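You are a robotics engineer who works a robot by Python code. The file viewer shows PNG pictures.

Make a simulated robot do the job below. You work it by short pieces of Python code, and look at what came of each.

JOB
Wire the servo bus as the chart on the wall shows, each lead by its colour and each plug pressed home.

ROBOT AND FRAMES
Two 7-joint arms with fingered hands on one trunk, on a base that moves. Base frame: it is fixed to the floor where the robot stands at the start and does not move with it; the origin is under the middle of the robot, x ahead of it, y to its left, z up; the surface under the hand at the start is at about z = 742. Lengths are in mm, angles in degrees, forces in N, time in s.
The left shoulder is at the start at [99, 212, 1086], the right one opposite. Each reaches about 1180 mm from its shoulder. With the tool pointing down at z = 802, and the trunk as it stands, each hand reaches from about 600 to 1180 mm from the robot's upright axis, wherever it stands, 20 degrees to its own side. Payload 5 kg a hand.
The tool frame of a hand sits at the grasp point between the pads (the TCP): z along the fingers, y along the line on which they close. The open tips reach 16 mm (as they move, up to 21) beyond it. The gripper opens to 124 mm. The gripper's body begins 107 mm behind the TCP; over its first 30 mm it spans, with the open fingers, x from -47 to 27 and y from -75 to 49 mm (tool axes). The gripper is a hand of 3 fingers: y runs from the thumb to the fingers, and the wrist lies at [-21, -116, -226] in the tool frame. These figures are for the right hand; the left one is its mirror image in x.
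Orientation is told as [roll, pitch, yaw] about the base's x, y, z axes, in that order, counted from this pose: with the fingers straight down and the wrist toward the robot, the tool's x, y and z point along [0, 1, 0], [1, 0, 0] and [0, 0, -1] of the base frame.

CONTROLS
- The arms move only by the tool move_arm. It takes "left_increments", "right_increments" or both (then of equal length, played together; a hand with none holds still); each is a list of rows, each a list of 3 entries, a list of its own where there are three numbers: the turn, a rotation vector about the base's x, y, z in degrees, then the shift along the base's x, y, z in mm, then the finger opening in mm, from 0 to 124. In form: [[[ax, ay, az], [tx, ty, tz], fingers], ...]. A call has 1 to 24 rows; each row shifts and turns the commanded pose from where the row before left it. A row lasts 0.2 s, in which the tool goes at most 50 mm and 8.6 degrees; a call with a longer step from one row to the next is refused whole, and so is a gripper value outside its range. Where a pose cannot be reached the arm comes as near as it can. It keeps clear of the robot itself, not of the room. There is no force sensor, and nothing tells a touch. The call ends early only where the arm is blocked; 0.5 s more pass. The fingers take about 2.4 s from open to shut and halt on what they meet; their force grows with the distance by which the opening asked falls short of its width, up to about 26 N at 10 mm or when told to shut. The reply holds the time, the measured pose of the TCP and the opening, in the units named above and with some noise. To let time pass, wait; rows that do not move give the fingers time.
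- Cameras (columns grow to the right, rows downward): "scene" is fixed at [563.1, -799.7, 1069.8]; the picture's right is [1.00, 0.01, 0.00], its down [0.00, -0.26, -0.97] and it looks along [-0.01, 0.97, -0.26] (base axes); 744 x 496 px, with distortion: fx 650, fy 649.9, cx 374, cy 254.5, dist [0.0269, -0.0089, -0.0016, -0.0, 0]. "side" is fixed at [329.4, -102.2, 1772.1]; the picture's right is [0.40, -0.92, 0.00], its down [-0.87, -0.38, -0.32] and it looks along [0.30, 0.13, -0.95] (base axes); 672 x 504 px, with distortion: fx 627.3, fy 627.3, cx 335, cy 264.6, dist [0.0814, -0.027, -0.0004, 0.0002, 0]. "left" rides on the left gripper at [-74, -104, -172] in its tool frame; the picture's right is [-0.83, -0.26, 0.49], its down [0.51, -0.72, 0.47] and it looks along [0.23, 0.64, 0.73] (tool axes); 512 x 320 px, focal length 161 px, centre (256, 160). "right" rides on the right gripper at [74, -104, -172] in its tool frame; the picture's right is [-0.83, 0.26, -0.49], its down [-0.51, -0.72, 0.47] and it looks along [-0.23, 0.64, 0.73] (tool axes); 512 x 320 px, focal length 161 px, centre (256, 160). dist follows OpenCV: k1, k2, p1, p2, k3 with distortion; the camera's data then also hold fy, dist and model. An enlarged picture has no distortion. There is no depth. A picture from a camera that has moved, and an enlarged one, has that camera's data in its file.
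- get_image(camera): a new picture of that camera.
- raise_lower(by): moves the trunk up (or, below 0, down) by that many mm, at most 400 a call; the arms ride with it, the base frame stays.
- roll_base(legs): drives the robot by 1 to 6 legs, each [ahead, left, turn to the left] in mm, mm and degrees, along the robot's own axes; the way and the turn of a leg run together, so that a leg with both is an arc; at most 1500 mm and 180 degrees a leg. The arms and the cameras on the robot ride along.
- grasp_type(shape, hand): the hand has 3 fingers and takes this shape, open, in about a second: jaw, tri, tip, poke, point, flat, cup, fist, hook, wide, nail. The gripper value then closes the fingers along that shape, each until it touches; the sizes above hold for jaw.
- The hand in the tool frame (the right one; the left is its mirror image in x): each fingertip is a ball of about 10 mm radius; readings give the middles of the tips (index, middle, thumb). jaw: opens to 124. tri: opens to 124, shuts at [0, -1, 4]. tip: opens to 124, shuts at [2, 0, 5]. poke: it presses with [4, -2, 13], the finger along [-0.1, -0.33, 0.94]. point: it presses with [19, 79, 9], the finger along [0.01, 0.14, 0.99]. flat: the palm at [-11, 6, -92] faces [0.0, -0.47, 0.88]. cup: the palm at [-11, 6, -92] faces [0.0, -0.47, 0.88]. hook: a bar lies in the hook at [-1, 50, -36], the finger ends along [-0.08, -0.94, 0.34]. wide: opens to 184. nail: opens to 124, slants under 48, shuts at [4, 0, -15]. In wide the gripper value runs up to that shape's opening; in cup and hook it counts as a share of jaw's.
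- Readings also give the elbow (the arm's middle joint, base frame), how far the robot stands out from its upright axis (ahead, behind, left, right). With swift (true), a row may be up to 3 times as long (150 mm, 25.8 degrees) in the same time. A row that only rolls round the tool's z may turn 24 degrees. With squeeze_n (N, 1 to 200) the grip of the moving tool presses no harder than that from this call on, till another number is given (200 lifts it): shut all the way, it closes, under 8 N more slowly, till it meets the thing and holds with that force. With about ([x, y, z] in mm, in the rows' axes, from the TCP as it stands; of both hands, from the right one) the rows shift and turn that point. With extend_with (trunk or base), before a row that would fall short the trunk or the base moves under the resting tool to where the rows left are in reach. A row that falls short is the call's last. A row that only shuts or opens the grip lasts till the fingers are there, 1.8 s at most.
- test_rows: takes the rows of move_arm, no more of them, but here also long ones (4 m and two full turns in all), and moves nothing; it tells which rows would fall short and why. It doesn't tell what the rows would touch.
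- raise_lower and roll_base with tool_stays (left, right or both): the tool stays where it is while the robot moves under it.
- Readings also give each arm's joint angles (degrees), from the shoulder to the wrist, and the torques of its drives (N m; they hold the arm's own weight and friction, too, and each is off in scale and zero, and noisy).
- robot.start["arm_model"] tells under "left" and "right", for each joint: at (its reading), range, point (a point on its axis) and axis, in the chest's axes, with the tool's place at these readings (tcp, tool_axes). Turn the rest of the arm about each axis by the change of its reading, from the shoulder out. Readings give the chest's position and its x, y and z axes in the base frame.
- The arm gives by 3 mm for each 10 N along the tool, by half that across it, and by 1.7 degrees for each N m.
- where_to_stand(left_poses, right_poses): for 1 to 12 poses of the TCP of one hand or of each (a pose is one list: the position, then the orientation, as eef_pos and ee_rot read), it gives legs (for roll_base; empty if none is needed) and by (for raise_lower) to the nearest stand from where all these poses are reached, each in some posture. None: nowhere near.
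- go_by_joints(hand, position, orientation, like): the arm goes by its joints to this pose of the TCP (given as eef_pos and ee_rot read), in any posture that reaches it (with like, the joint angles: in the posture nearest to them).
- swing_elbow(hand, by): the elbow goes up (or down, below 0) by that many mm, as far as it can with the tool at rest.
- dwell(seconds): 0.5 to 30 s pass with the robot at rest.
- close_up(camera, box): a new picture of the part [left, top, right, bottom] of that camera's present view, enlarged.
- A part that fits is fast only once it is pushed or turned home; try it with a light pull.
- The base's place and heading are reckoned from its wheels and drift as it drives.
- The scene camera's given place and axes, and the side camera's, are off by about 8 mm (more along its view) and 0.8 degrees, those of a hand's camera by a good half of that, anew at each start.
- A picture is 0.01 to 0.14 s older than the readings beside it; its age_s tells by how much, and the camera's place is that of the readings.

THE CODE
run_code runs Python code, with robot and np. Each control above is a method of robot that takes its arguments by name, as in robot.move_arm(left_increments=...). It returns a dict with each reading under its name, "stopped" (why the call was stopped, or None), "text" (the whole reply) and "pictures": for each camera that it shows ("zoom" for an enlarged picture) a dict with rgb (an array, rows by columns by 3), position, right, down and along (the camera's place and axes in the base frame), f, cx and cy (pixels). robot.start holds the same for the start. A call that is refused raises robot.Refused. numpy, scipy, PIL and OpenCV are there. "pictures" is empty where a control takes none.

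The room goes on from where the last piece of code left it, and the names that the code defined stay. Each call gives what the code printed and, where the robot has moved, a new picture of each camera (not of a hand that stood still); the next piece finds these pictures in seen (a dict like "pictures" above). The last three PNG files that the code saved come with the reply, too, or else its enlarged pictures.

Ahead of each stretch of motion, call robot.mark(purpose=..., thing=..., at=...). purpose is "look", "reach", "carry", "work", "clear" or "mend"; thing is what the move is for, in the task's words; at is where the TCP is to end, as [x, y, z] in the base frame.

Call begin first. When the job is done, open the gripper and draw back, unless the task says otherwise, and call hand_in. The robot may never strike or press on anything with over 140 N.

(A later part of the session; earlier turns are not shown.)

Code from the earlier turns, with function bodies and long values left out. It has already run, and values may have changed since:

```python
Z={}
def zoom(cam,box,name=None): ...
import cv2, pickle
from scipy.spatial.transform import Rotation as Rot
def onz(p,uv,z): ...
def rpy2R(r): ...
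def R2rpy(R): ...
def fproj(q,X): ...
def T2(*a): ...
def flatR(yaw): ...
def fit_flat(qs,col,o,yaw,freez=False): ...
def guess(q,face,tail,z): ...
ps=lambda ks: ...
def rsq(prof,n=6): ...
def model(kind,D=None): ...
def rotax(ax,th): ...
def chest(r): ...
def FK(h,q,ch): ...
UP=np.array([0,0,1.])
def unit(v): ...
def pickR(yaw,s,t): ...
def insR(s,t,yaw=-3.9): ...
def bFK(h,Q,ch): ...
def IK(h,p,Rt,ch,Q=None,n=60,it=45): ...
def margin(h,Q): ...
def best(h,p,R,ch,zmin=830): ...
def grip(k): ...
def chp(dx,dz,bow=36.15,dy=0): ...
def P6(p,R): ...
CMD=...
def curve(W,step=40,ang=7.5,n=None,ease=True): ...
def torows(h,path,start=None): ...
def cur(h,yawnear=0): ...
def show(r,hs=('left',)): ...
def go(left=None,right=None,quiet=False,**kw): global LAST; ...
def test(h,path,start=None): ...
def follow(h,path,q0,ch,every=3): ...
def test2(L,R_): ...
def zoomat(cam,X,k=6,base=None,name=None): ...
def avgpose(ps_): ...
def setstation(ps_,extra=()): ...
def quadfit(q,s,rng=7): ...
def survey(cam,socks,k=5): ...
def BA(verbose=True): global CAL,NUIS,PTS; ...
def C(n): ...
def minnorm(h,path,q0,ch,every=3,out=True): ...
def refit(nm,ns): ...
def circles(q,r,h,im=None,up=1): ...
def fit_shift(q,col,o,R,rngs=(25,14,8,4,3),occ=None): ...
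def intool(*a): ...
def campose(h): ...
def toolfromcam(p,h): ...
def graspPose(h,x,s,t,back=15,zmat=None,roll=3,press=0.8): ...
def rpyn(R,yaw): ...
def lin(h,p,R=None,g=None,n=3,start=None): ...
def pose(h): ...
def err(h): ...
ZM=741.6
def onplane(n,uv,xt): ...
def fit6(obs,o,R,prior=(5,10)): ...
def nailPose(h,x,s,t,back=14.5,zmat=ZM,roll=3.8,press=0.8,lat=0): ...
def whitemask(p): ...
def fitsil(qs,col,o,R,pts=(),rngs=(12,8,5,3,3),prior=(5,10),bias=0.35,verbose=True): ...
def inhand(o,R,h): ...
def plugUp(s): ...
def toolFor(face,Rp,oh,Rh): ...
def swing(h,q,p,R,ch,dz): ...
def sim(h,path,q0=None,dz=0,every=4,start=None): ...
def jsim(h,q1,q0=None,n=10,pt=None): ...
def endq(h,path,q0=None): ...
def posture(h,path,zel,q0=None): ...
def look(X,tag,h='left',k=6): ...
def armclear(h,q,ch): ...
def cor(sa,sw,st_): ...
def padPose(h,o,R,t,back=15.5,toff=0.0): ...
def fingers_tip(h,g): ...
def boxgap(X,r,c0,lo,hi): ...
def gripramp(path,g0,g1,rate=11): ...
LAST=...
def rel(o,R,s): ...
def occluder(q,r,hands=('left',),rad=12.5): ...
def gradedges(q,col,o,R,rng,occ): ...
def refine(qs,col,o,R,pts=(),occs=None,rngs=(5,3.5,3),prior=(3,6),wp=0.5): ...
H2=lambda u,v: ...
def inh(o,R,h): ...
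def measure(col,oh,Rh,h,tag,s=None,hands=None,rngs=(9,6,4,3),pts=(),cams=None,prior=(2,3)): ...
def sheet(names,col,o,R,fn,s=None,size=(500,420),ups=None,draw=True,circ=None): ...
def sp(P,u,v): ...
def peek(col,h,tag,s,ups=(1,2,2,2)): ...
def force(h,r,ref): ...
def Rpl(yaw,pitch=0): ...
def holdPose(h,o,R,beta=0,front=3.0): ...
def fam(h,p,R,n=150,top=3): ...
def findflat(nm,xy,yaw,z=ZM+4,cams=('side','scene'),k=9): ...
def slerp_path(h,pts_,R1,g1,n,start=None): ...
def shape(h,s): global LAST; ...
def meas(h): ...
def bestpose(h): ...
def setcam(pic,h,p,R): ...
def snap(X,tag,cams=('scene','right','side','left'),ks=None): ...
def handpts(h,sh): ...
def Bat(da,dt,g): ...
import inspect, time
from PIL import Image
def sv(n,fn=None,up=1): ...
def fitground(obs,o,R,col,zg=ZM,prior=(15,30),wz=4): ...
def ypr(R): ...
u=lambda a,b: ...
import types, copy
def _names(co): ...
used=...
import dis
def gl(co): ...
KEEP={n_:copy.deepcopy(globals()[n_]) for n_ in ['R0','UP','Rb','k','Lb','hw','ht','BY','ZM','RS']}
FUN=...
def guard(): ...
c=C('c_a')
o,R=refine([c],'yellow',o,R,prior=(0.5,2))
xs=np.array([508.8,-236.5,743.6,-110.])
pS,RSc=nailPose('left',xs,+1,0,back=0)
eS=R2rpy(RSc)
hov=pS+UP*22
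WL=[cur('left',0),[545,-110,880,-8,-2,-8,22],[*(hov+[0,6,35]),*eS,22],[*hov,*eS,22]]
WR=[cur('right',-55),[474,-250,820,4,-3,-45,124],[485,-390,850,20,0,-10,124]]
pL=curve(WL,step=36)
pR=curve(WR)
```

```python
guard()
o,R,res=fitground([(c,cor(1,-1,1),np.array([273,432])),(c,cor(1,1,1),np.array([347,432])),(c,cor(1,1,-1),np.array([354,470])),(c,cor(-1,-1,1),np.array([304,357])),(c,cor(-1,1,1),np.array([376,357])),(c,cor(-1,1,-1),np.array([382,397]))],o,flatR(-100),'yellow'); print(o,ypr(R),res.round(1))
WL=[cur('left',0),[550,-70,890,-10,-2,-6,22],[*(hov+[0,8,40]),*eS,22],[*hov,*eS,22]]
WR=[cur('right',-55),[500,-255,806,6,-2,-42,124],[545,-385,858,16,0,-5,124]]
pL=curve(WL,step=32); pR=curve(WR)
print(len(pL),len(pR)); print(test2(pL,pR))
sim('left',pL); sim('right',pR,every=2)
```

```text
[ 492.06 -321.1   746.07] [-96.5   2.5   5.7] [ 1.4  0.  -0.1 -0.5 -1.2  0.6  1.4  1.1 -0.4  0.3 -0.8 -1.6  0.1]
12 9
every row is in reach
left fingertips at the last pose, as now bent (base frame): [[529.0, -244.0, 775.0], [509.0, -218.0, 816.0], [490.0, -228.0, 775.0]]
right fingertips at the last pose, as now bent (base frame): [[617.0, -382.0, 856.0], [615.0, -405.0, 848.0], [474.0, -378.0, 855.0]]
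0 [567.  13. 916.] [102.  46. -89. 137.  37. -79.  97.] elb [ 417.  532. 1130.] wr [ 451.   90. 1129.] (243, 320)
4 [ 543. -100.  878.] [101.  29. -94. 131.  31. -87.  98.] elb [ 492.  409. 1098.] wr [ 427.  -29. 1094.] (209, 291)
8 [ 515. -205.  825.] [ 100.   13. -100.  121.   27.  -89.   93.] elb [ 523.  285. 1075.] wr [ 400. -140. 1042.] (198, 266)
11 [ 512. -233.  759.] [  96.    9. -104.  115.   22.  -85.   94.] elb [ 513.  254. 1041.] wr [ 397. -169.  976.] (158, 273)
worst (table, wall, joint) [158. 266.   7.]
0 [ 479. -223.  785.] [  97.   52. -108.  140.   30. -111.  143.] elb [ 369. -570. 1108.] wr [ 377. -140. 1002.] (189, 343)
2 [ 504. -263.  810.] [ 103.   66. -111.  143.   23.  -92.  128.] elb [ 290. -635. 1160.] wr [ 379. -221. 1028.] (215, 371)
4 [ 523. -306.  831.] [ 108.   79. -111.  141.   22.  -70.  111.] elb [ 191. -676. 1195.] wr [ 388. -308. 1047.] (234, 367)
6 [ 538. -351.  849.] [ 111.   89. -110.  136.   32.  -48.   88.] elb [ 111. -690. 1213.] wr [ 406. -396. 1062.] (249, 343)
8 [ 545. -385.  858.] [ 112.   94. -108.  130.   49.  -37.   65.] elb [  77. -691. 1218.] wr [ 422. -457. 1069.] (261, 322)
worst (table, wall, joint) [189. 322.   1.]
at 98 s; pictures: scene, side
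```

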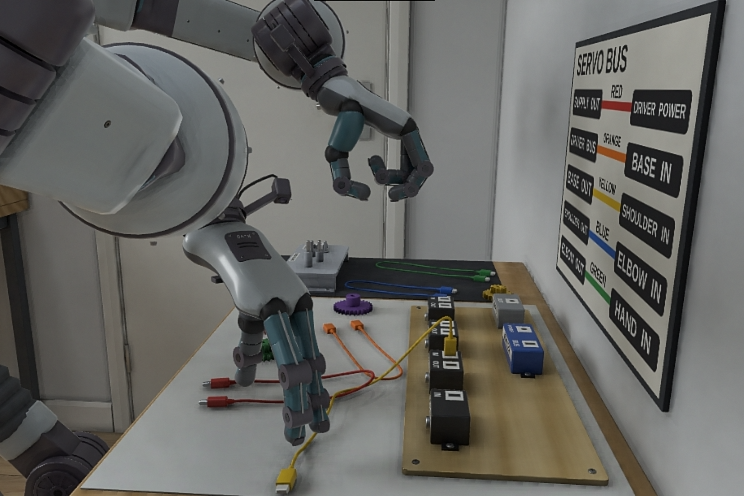

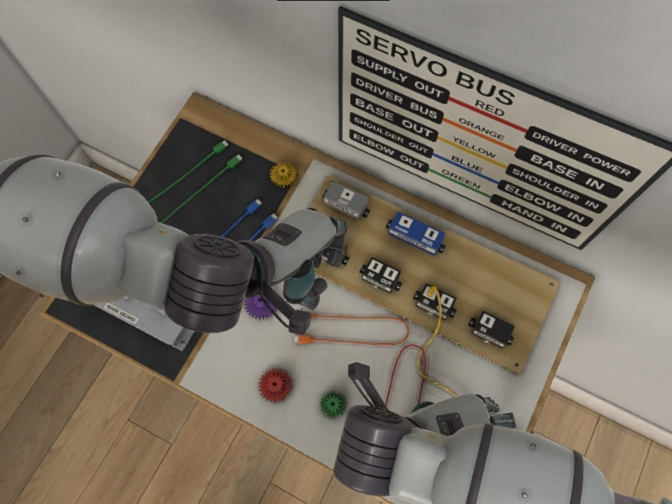

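```python
b=robot.get_image(camera='right')['pictures']['right']; Z['r_b']=b
im=np.array(Image.fromarray(b['rgb']).resize((1536,960),Image.LANCZOS)); q=C('r_b')
for Y,colr in((-500,(255,0,0)),(-750,(0,255,0)),(-1000,(0,0,255)),(-1250,(255,0,255))):
    P=np.array([[X_,Y,0] for X_ in range(-400,900,50)],float); d=(P-q['position'])@q['along']
    for uv in fproj(q,P)[d>50]: cv2.circle(im,(int(uv[0]*3),int(uv[1]*3)),4,colr,-1)
Image.fromarray(im).save('/tmp/rb.png')
```

```text
at 98 s; pictures: rb.png
```

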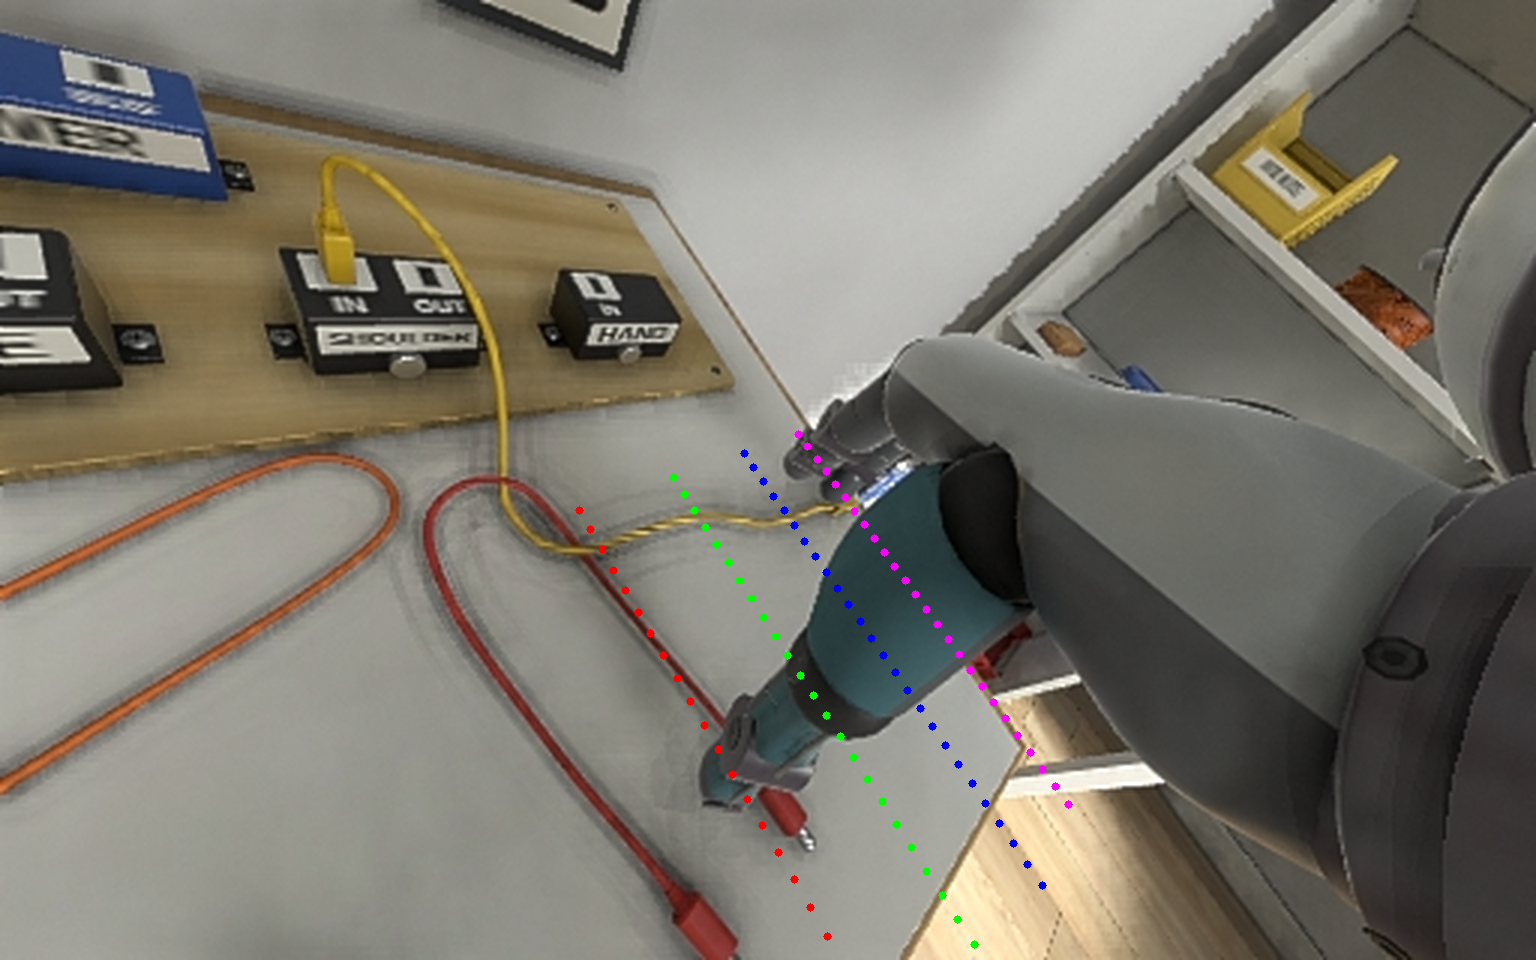

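```python
Rr=rpy2R([-2.7,37.6,-120]); pp=np.array([479.3,-222.6,789.8])
qq=dict(position=pp+Rr@np.array([74,-104,-172.]),right=Rr@np.array([-0.83,0.26,-0.49]),down=Rr@np.array([-0.51,-0.72,0.47]),along=Rr@np.array([-0.23,0.64,0.73]),f=161,cx=256,cy=160)
print(onz(qq,(326,42),0).round(),onz(qq,(285,22),0).round())
```

```text
[ -170. -1019.     0.] [  135. -1071.     0.]
at 98 s; pictures: none, as the robot has not moved
```

```python
guard()
robot.mark(purpose='reach',thing='yellow lead, behind its loose plug',at=hov.round().tolist())
r=go(left=pL,right=pR)
shape('right','tip')
names=snap(xs[:3],'a',cams=('scene','left'),ks={'scene':6,'left':4})
for n_ in names:
    q=C(n_); im=np.array(Image.fromarray(q['rgb']).resize((q['rgb'].shape[1]*2,q['rgb'].shape[0]*2),Image.LANCZOS))
    for P in [xs[:3],xs[:3]+RSc[:,1]*10,xs[:3]-RSc[:,1]*10]:
        uv=fproj(q,P)[0]*2; cv2.drawMarker(im,(int(uv[0]),int(uv[1])),(255,0,255),cv2.MARKER_CROSS,14,1)
    Image.fromarray(im).save(f'/tmp/{n_}.png')
```

```text
left t 101.0 [ 510.1 -232.8  758.1] [-0.1, -3.8, -20.2] err [-1.76  0.45 -0.77] [-0.09  0.03 -0.21] w 21.3 [[-5.1, 21.7, -13.7], [13.3, -4.0, -57.2], [-2.7, -21.2, -17.6]]
   q [95.5, 9.4, -104.4, 114.6, 21.2, -84.7, 93.6] elbow [513.4, 254.5, 1036.3] tq [33.09, -6.77, 17.88, 3.5, -1.15, -0.49, -0.53]
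right t 101.0 [ 546.1 -384.1  857.4] [16.3, -0.4, -5.2] err [ 1.1  0.9 -0.6] [ 0.26 -0.43 -0.2 ] w 116.5 [[9.5, 70.8, 3.6], [-16.1, 71.1, 4.4], [0.7, -73.7, 2.0]]
   q [109.8, 93.4, -106.3, 129.8, 48.1, -36.2, 65.8] elbow [77.8, -689.8, 1218.0] tq [12.99, 3.79, 14.11, 5.4, -0.55, 0.88, 0.08]
at 103 s; pictures: scene, right, left, side, c_a.png, l_a.png
```

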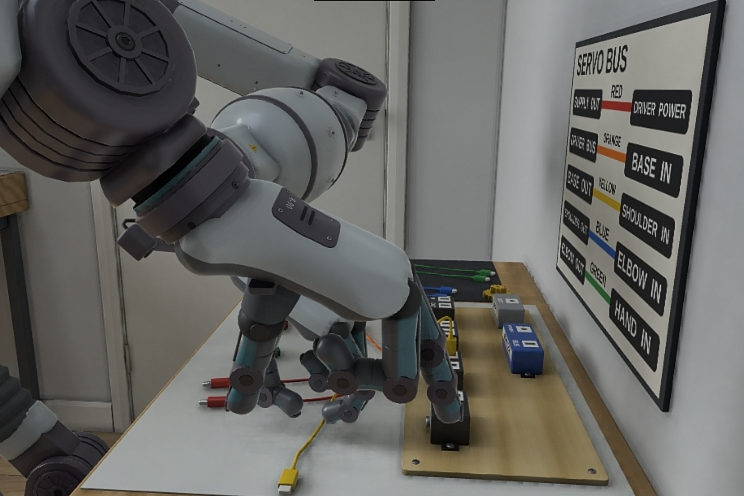

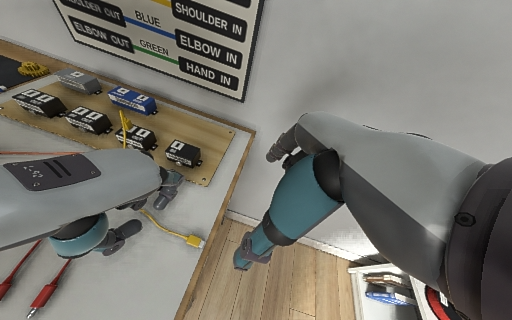

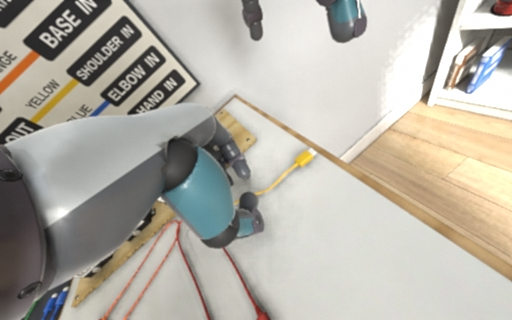

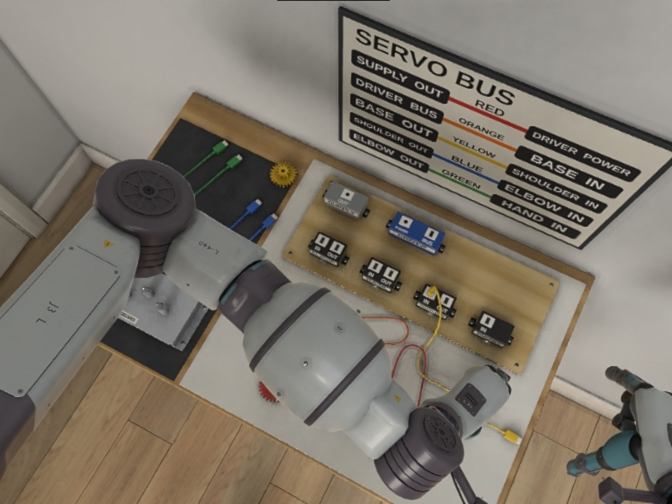

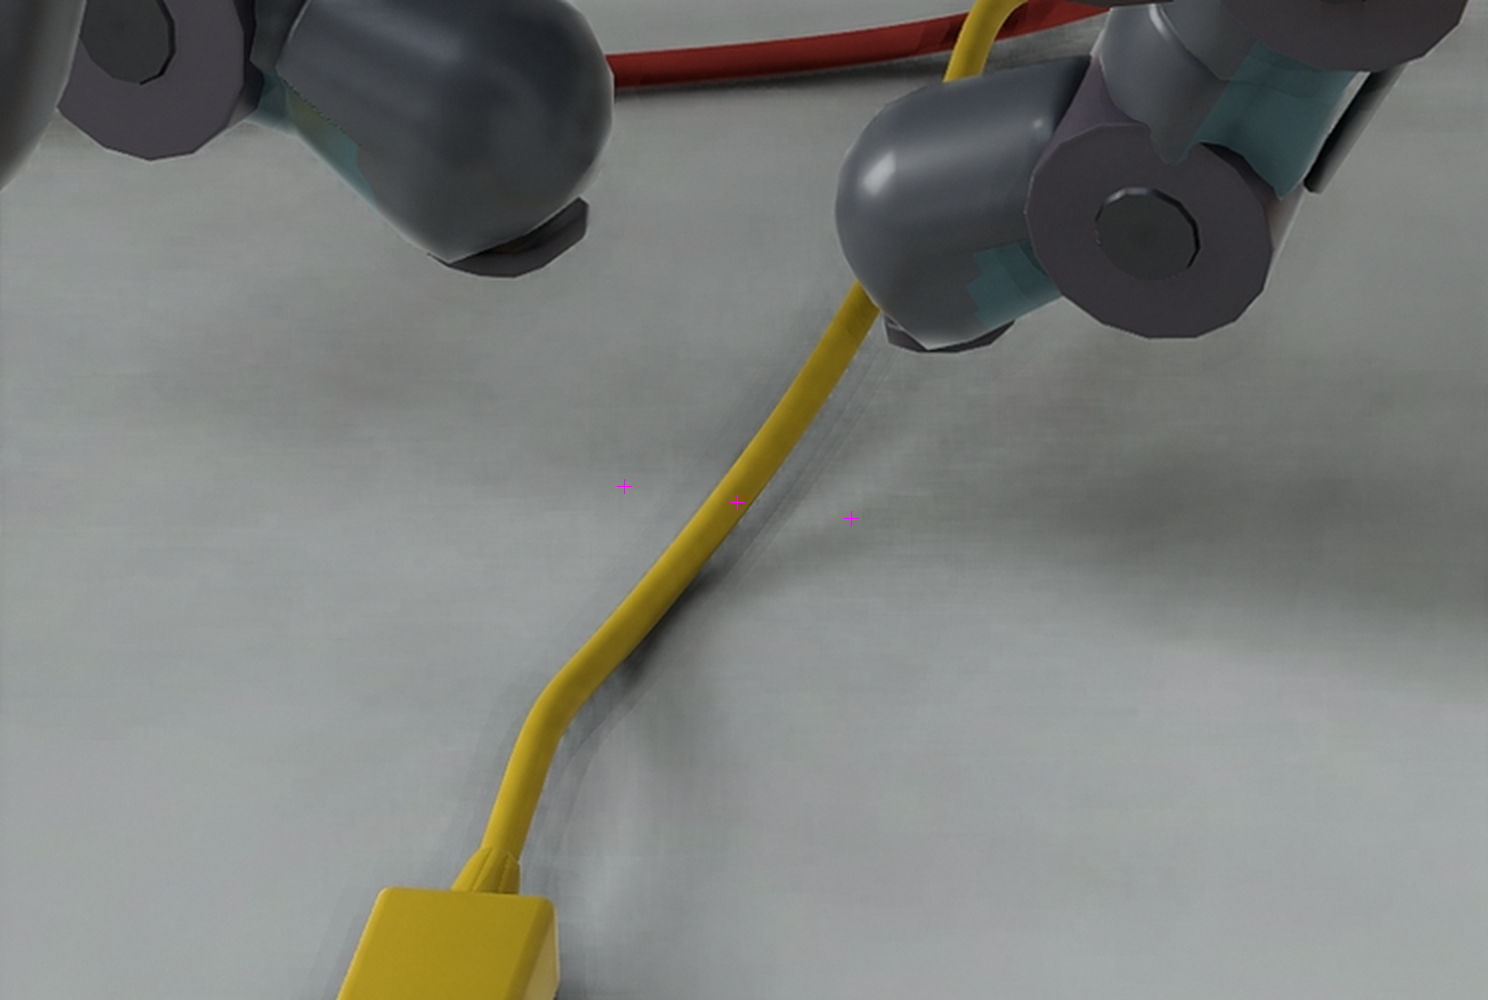

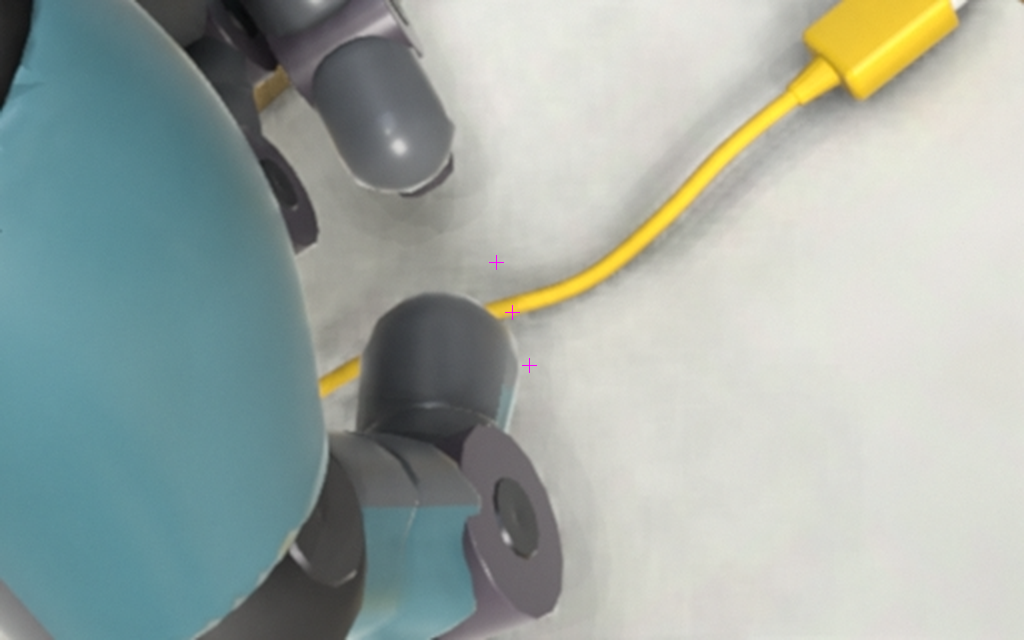

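```python
print(list(Z.keys())[-40:])
ims=[np.array(Image.fromarray(Z[n_]['rgb']).resize((744,500))) for n_ in ['c_f','r_f','l_h4','s_f']]
Image.fromarray(np.vstack([np.hstack(ims[:2]),np.hstack(ims[2:])])).save('/tmp/old.png')
```

```text
['r_i4', 's_i4', 'l_i4', 'c_i5', 'r_i5', 's_i5', 'l_i5', 'c_i6', 'r_i6', 's_i6', 'l_i6', 's_Y1', 'c_Y1', 'c_i7', 'r_i7', 's_i7', 'l_i7', 'c_p', 'c_p2', 'c_p3', 'c_p4', 'c_h1', 'r_h1', 's_h1', 'l_h1', 'c_w', 'r_w', 'r_h2', 'l_h2', 'r_h3', 'r_h4', 'l_h4', 's_h4', 'c_f', 's_f', 'r_f', 'c_a', 'r_a', 'l_a', 'r_b']
at 103 s; pictures: old.png
```

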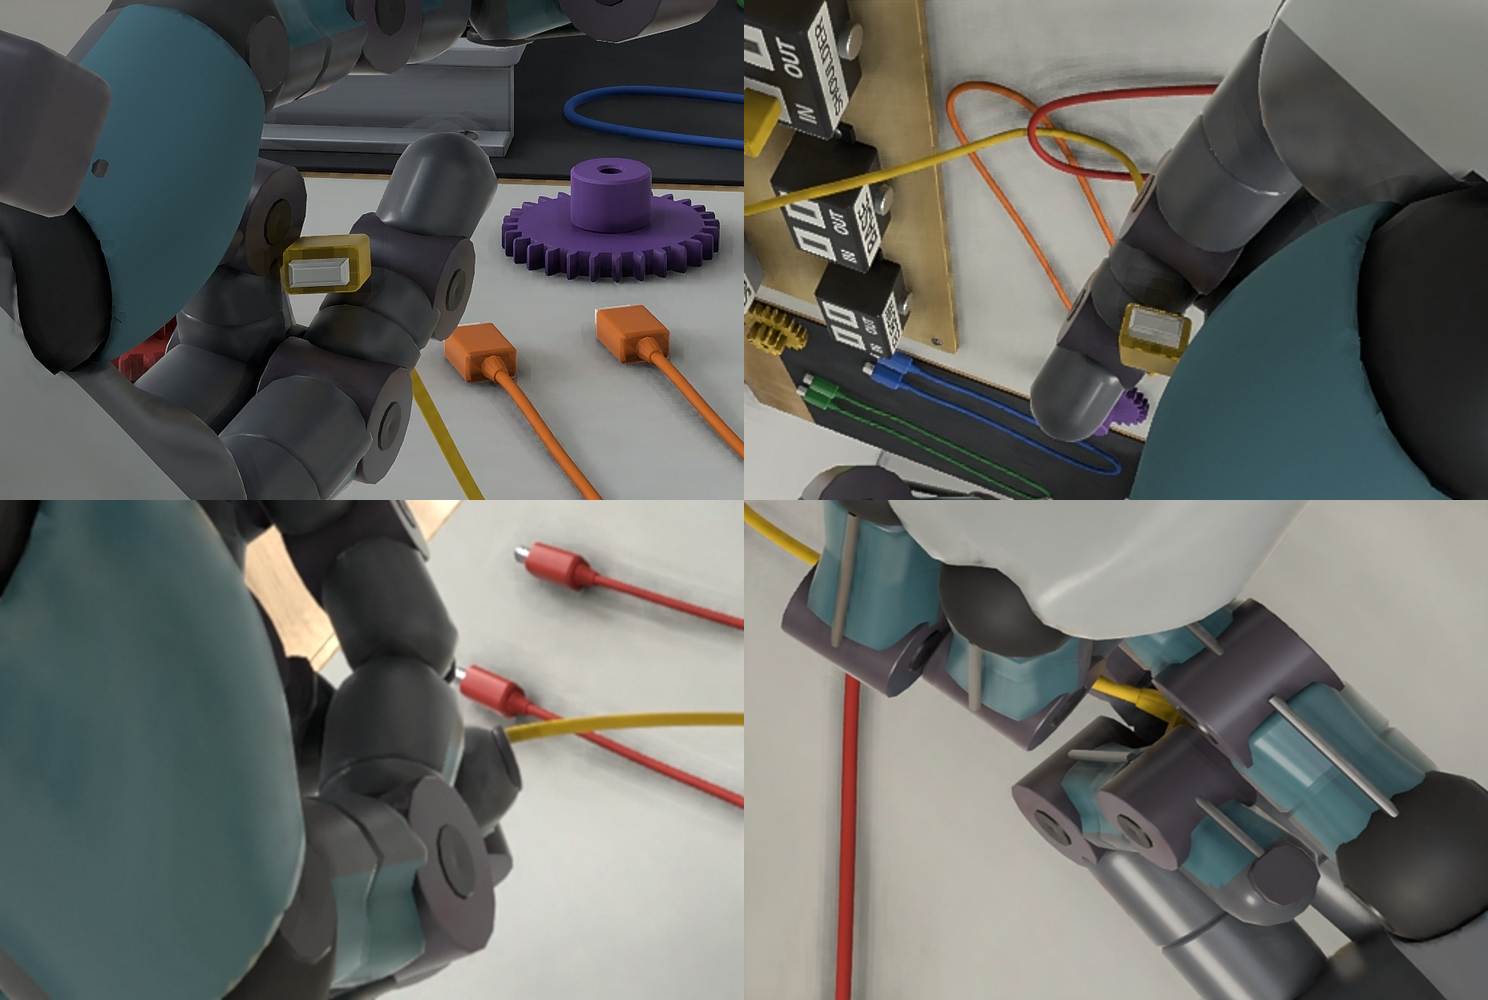

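```python
guard()
robot.mark(purpose='reach',thing='yellow lead, behind its loose plug',at=pS.round().tolist())
pl=lin('left',pS,n=3)+[(pS,RSc,0)]
pr=gripramp([tuple(CMD['right'])]*4,124,22,rate=40)
r=go(left=pl,right=pr,squeeze_n=5)
names=snap(xs[:3]+UP*8,'a',cams=('scene','left','right'),ks={'scene':8,'left':5,'right':6})
for n_ in names: sv(n_,up=1.5)
```

```text
left t 105.5 [ 512.2 -232.   738.3] [-0.2, -3.8, -20.1] err [0.34 1.25 1.43] [-0.19  0.07 -0.11] w 0.0 [[-7.5, 5.1, -12.8], [13.3, -4.0, -57.2], [-2.4, -9.9, -15.5]]
   q [94.5, 9.3, -105.8, 113.1, 19.6, -83.4, 94.4] elbow [505.7, 254.2, 1035.3] tq [33.01, -6.41, 17.77, 3.56, -1.02, -0.49, -0.57]
right t 105.5 [ 546.1 -383.9  857.2] [16.4, -0.3, -5.1] err [ 1.1  1.1 -0.8] [ 0.37 -0.33 -0.1 ] w 24.2 [[1.8, 18.8, 4.8], [-13.3, -5.4, -57.7], [-0.6, -22.0, 3.2]]
   q [109.8, 93.5, -106.2, 129.8, 48.2, -36.3, 65.8] elbow [78.0, -692.4, 1220.4] tq [13.17, 3.89, 14.48, 5.25, -0.55, 0.85, 0.12]
at 105 s; pictures: scene, right, left, side, c_a.png, l_a.png, r_a.png
```

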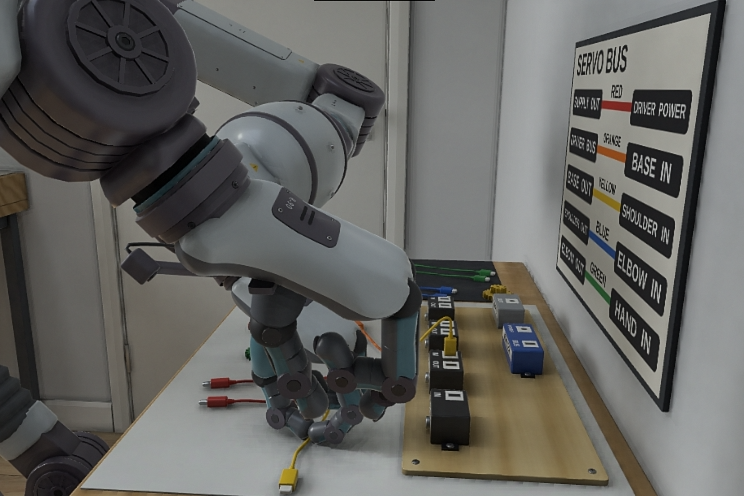

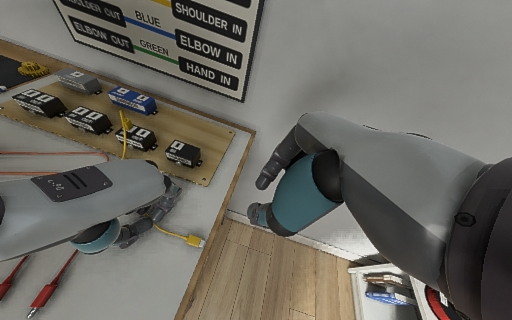

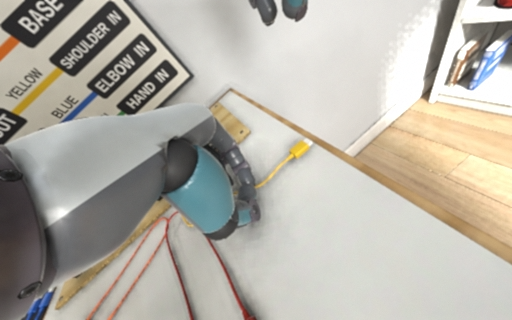

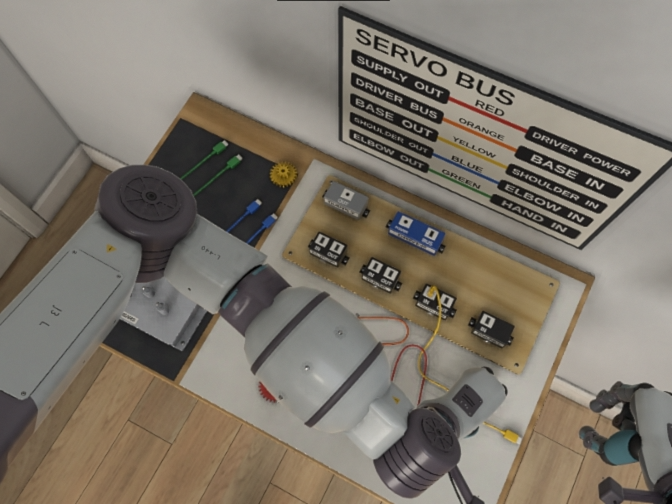

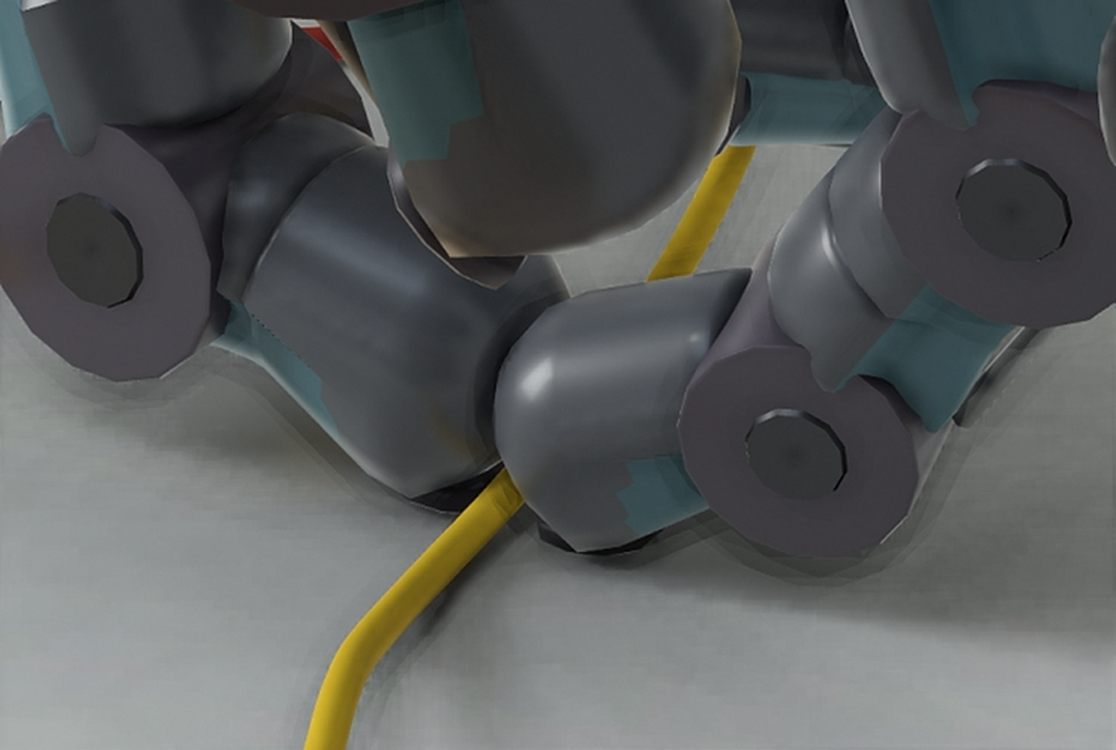

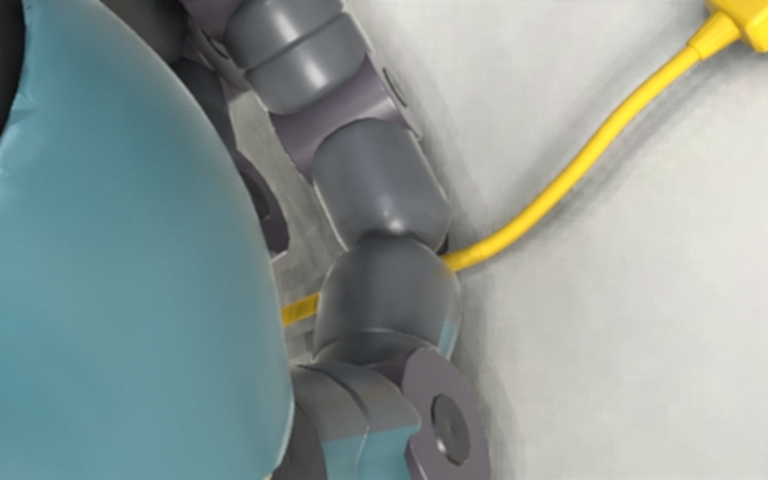

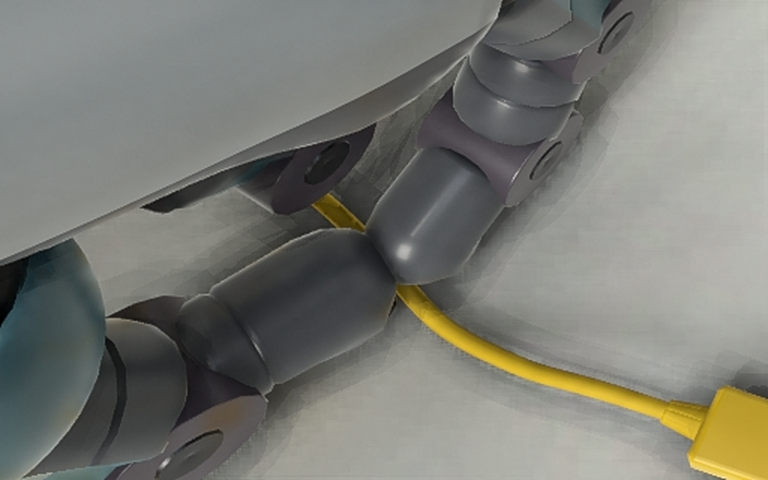

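```python
guard()
robot.mark(purpose='carry',thing='yellow lead',at=(pS+UP*18).round().tolist())
r=go(left=lin('left',pS+UP*18,n=3))
names=snap(xs[:3]+UP*12,'a',cams=('scene','right'),ks={'scene':8,'left':5,'right':6})
for n_ in names: sv(n_,up=1.5)
```

```text
left t 106.6 [ 511.3 -232.9  756.1] [-0.2, -3.8, -20.1] err [-0.56  0.35  1.23] [-0.19  0.07 -0.11] w 0.0 [[-5.7, 6.3, -13.3], [12.6, -3.7, -68.2], [-3.4, -9.9, -16.2]]
   q [95.5, 9.4, -104.9, 114.3, 21.0, -84.4, 94.2] elbow [514.5, 253.6, 1042.9] tq [32.93, -7.11, 17.97, 3.08, -1.17, -0.52, -0.59]
at 107 s; pictures: scene, right, left, side, c_a.png, r_a.png
```

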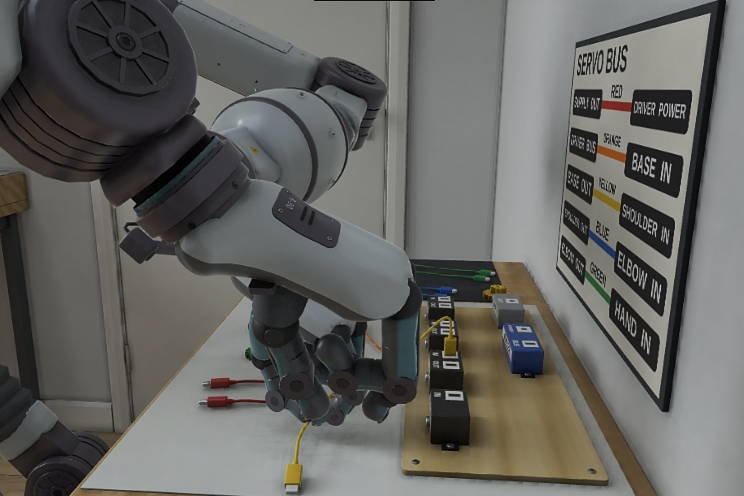

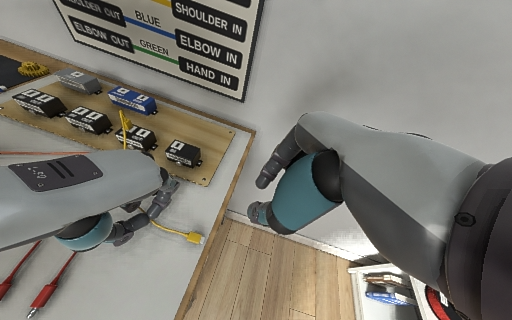

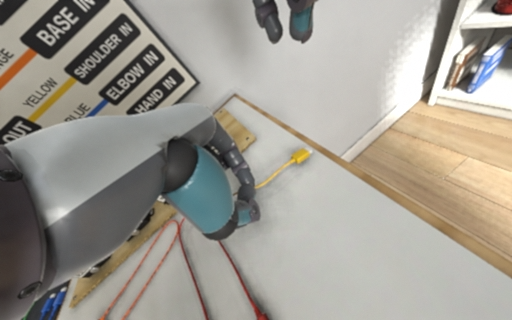

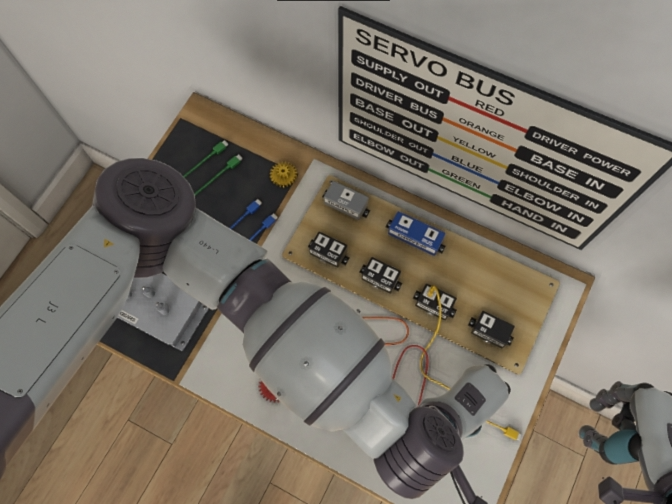

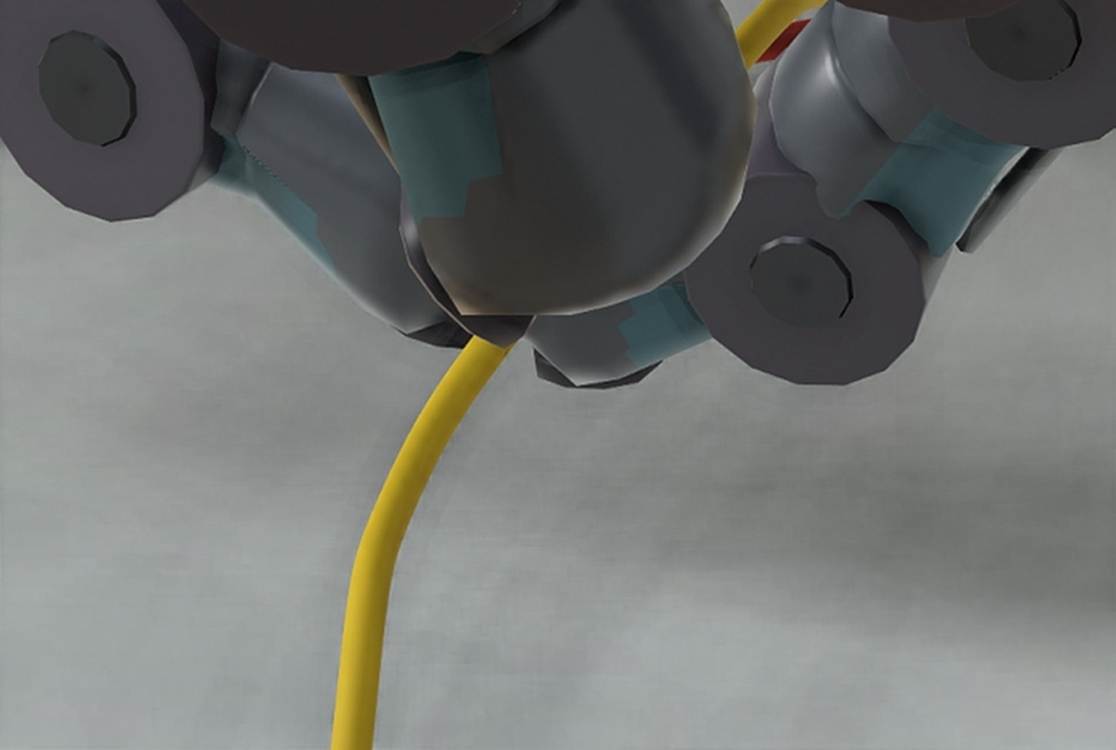

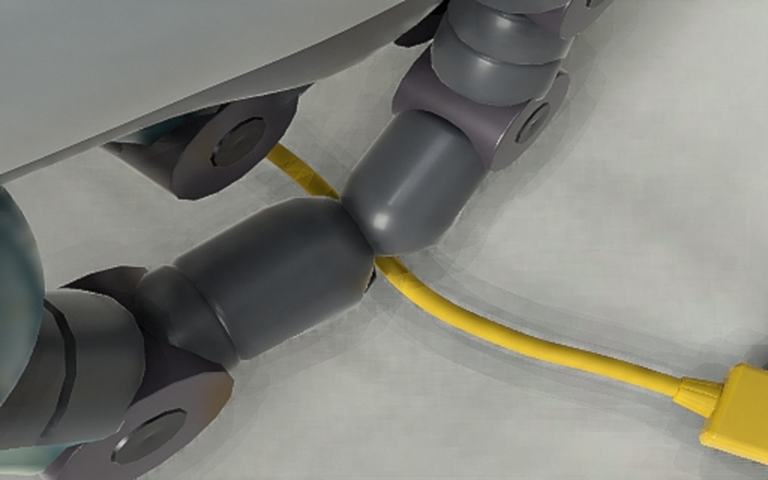

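```python
guard()
def nailW(h,N,e,g=0):
    m=1 if h=='left' else -1
    return np.r_[np.array(N,float)-rpy2R(e)@np.array([-4.1*m,-1.5,-4.0]),e,g]
W=[cur('left',0),nailW('left',[522,-228,ZM+52],[-12,-3.8,-14]),nailW('left',[545,-218,ZM+64],[-28,-3.8,-4]),nailW('left',[550,-208,ZM+48],[-35,-3.8,0])]
pL=curve(W,step=14,ang=5); print(len(pL),test('left',pL)); sim('left',pL)
```

```text
10 every row is in reach
left fingertips at the last pose, as now bent (base frame): [[557.0, -203.0, 800.0], [545.0, -157.0, 833.0], [541.0, -200.0, 799.0]]
0 [ 514. -232.  762.] [  95.   10. -104.  115.   21.  -84.   95.] elb [ 512.  263. 1041.] wr [ 400. -162.  979.] (160, 275)
4 [ 533. -222.  795.] [ 92.  18. -98. 119.  18. -77. 104.] elb [ 492.  325. 1024.] wr [ 422. -111.  995.] (136, 289)
8 [ 551. -209.  789.] [ 84.  24. -94. 120.   7. -68. 116.] elb [447. 377. 979.] wr [426. -65. 958.] (80, 314)
9 [ 552. -207.  784.] [ 83.  25. -94. 120.   5. -67. 117.] elb [440. 382. 973.] wr [425. -60. 948.] (71, 318)
worst (table, wall, joint) [ 71. 275.  24.]
at 107 s; pictures: scene, side
```

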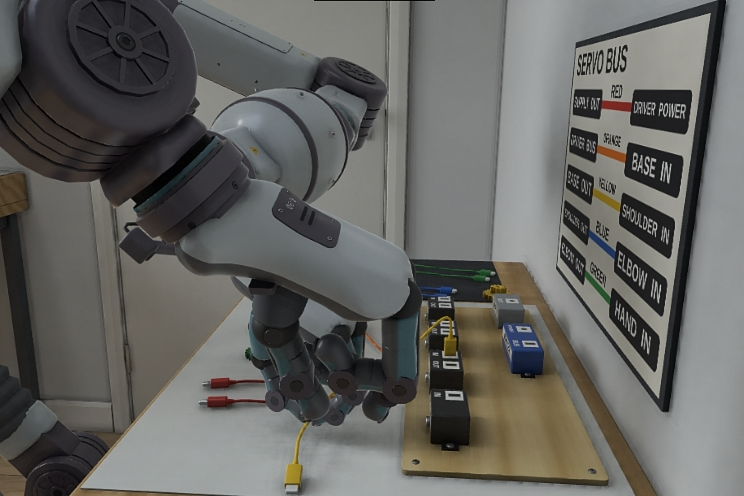

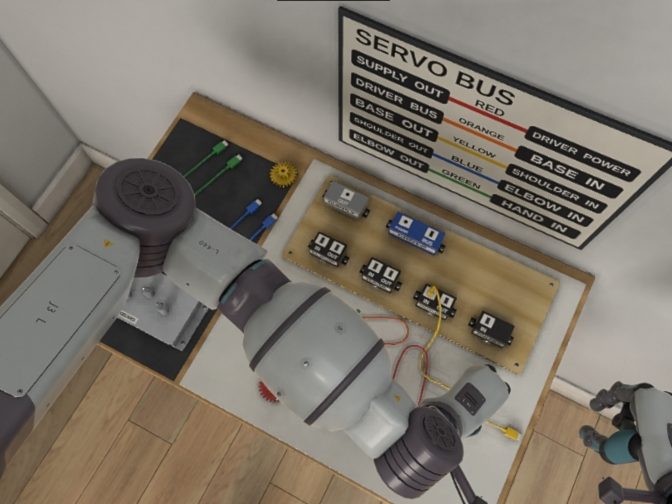

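```python
guard()
W=[cur('left',0),nailW('left',[520,-228,ZM+52],[-12,-3.8,-14]),nailW('left',[540,-218,ZM+64],[-28,-3.8,-4]),nailW('left',[544,-208,ZM+50],[-35,-3.8,0])]
pL=curve(W,step=14,ang=5)
robot.mark(purpose='carry',thing='yellow lead',at=pL[-1][0].round().tolist())
r=go(left=pL)
names=snap([535,-262,760],'a',cams=('scene','left','right'),ks={'scene':5,'left':4,'right':5})
for n_ in names: sv(n_,up=1.5)
```

```text
left t 108.9 [ 545.1 -206.   786.6] [-35.2, -3.7, 0.1] err [-0.77  0.94  0.52] [-0.2   0.1   0.09] w 0.0 [[-5.7, 6.3, -13.3], [12.2, -3.3, -68.5], [-3.4, -9.9, -16.2]]
   q [82.5, 25.2, -93.7, 120.6, 4.7, -67.6, 117.3] elbow [438.4, 383.9, 969.1] tq [30.78, -3.37, 17.31, 6.33, -1.22, 0.02, -0.62]
at 109 s; pictures: scene, left, side, c_a.png, l_a.png, r_a.png
```

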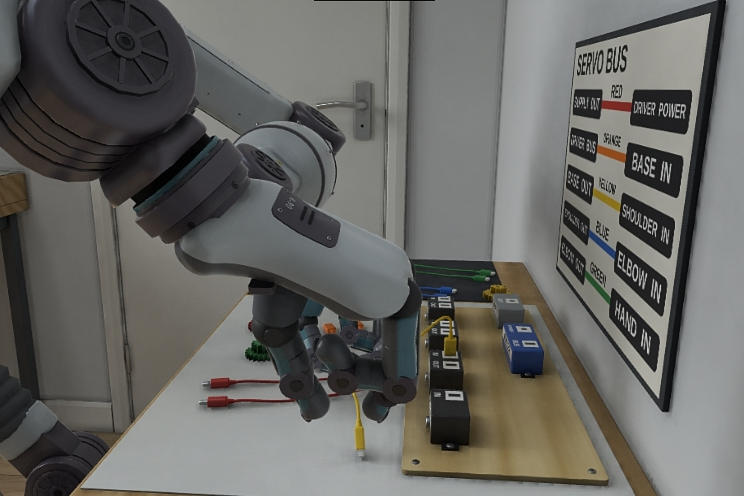

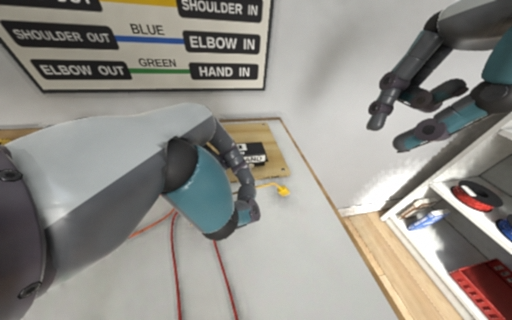

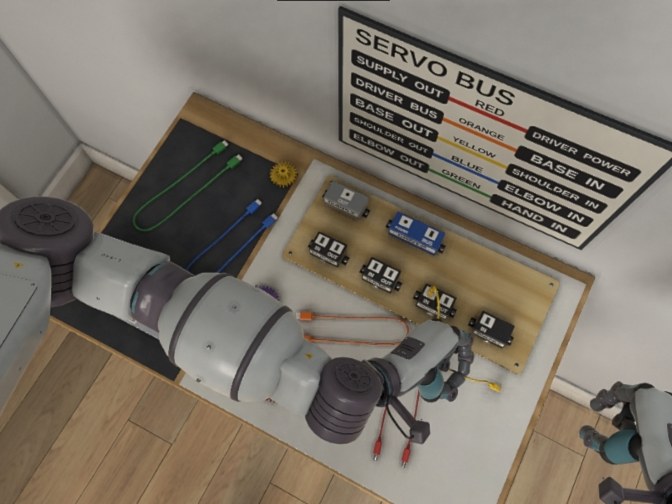

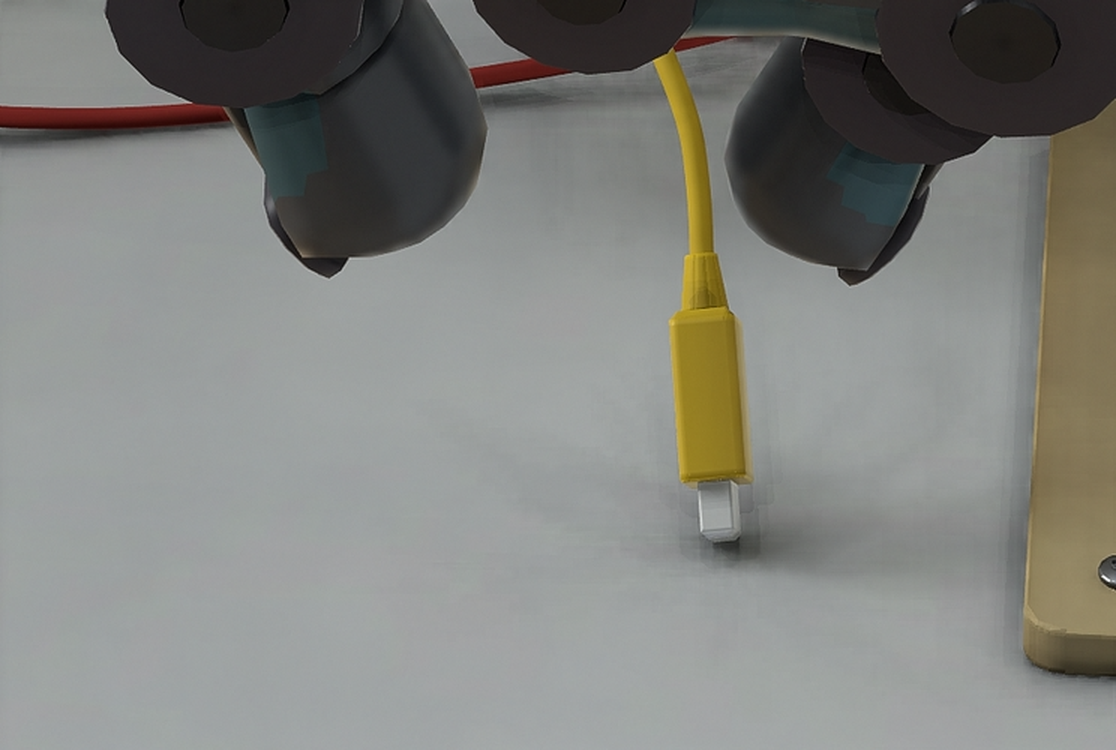

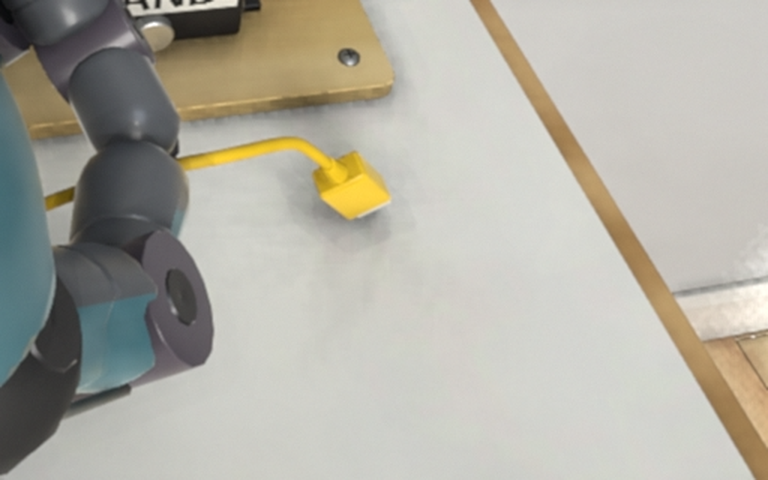

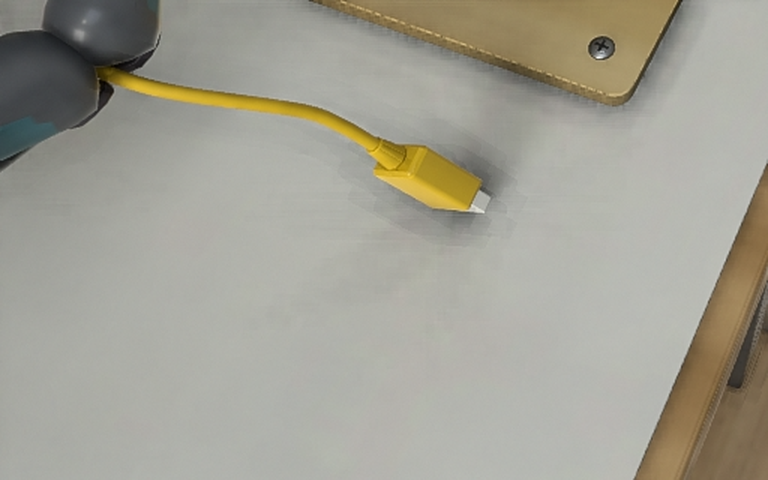

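```python
guard()
X0=np.array([550,-268,757.])
names=snap(X0,'a',cams=('scene','right','side','left'),ks={'scene':9,'left':7,'right':7})
Rg=Rpl(-85,55)@Rot.from_euler('x',90,degrees=True).as_matrix()
og=onz(C('c_a'),fproj(C('c_a'),X0)[0],757)+Rg[:,0]*10
sheet(names,'yellow',og,Rg,'/tmp/m.png',size=(600,480),ups=(1,2,2,2),draw=False)
zoomat('right',[544,-208,792],9,name='r_n'); sv('r_n',up=1.5)
```

```text
at 109 s; pictures: m.png, r_n.png
```

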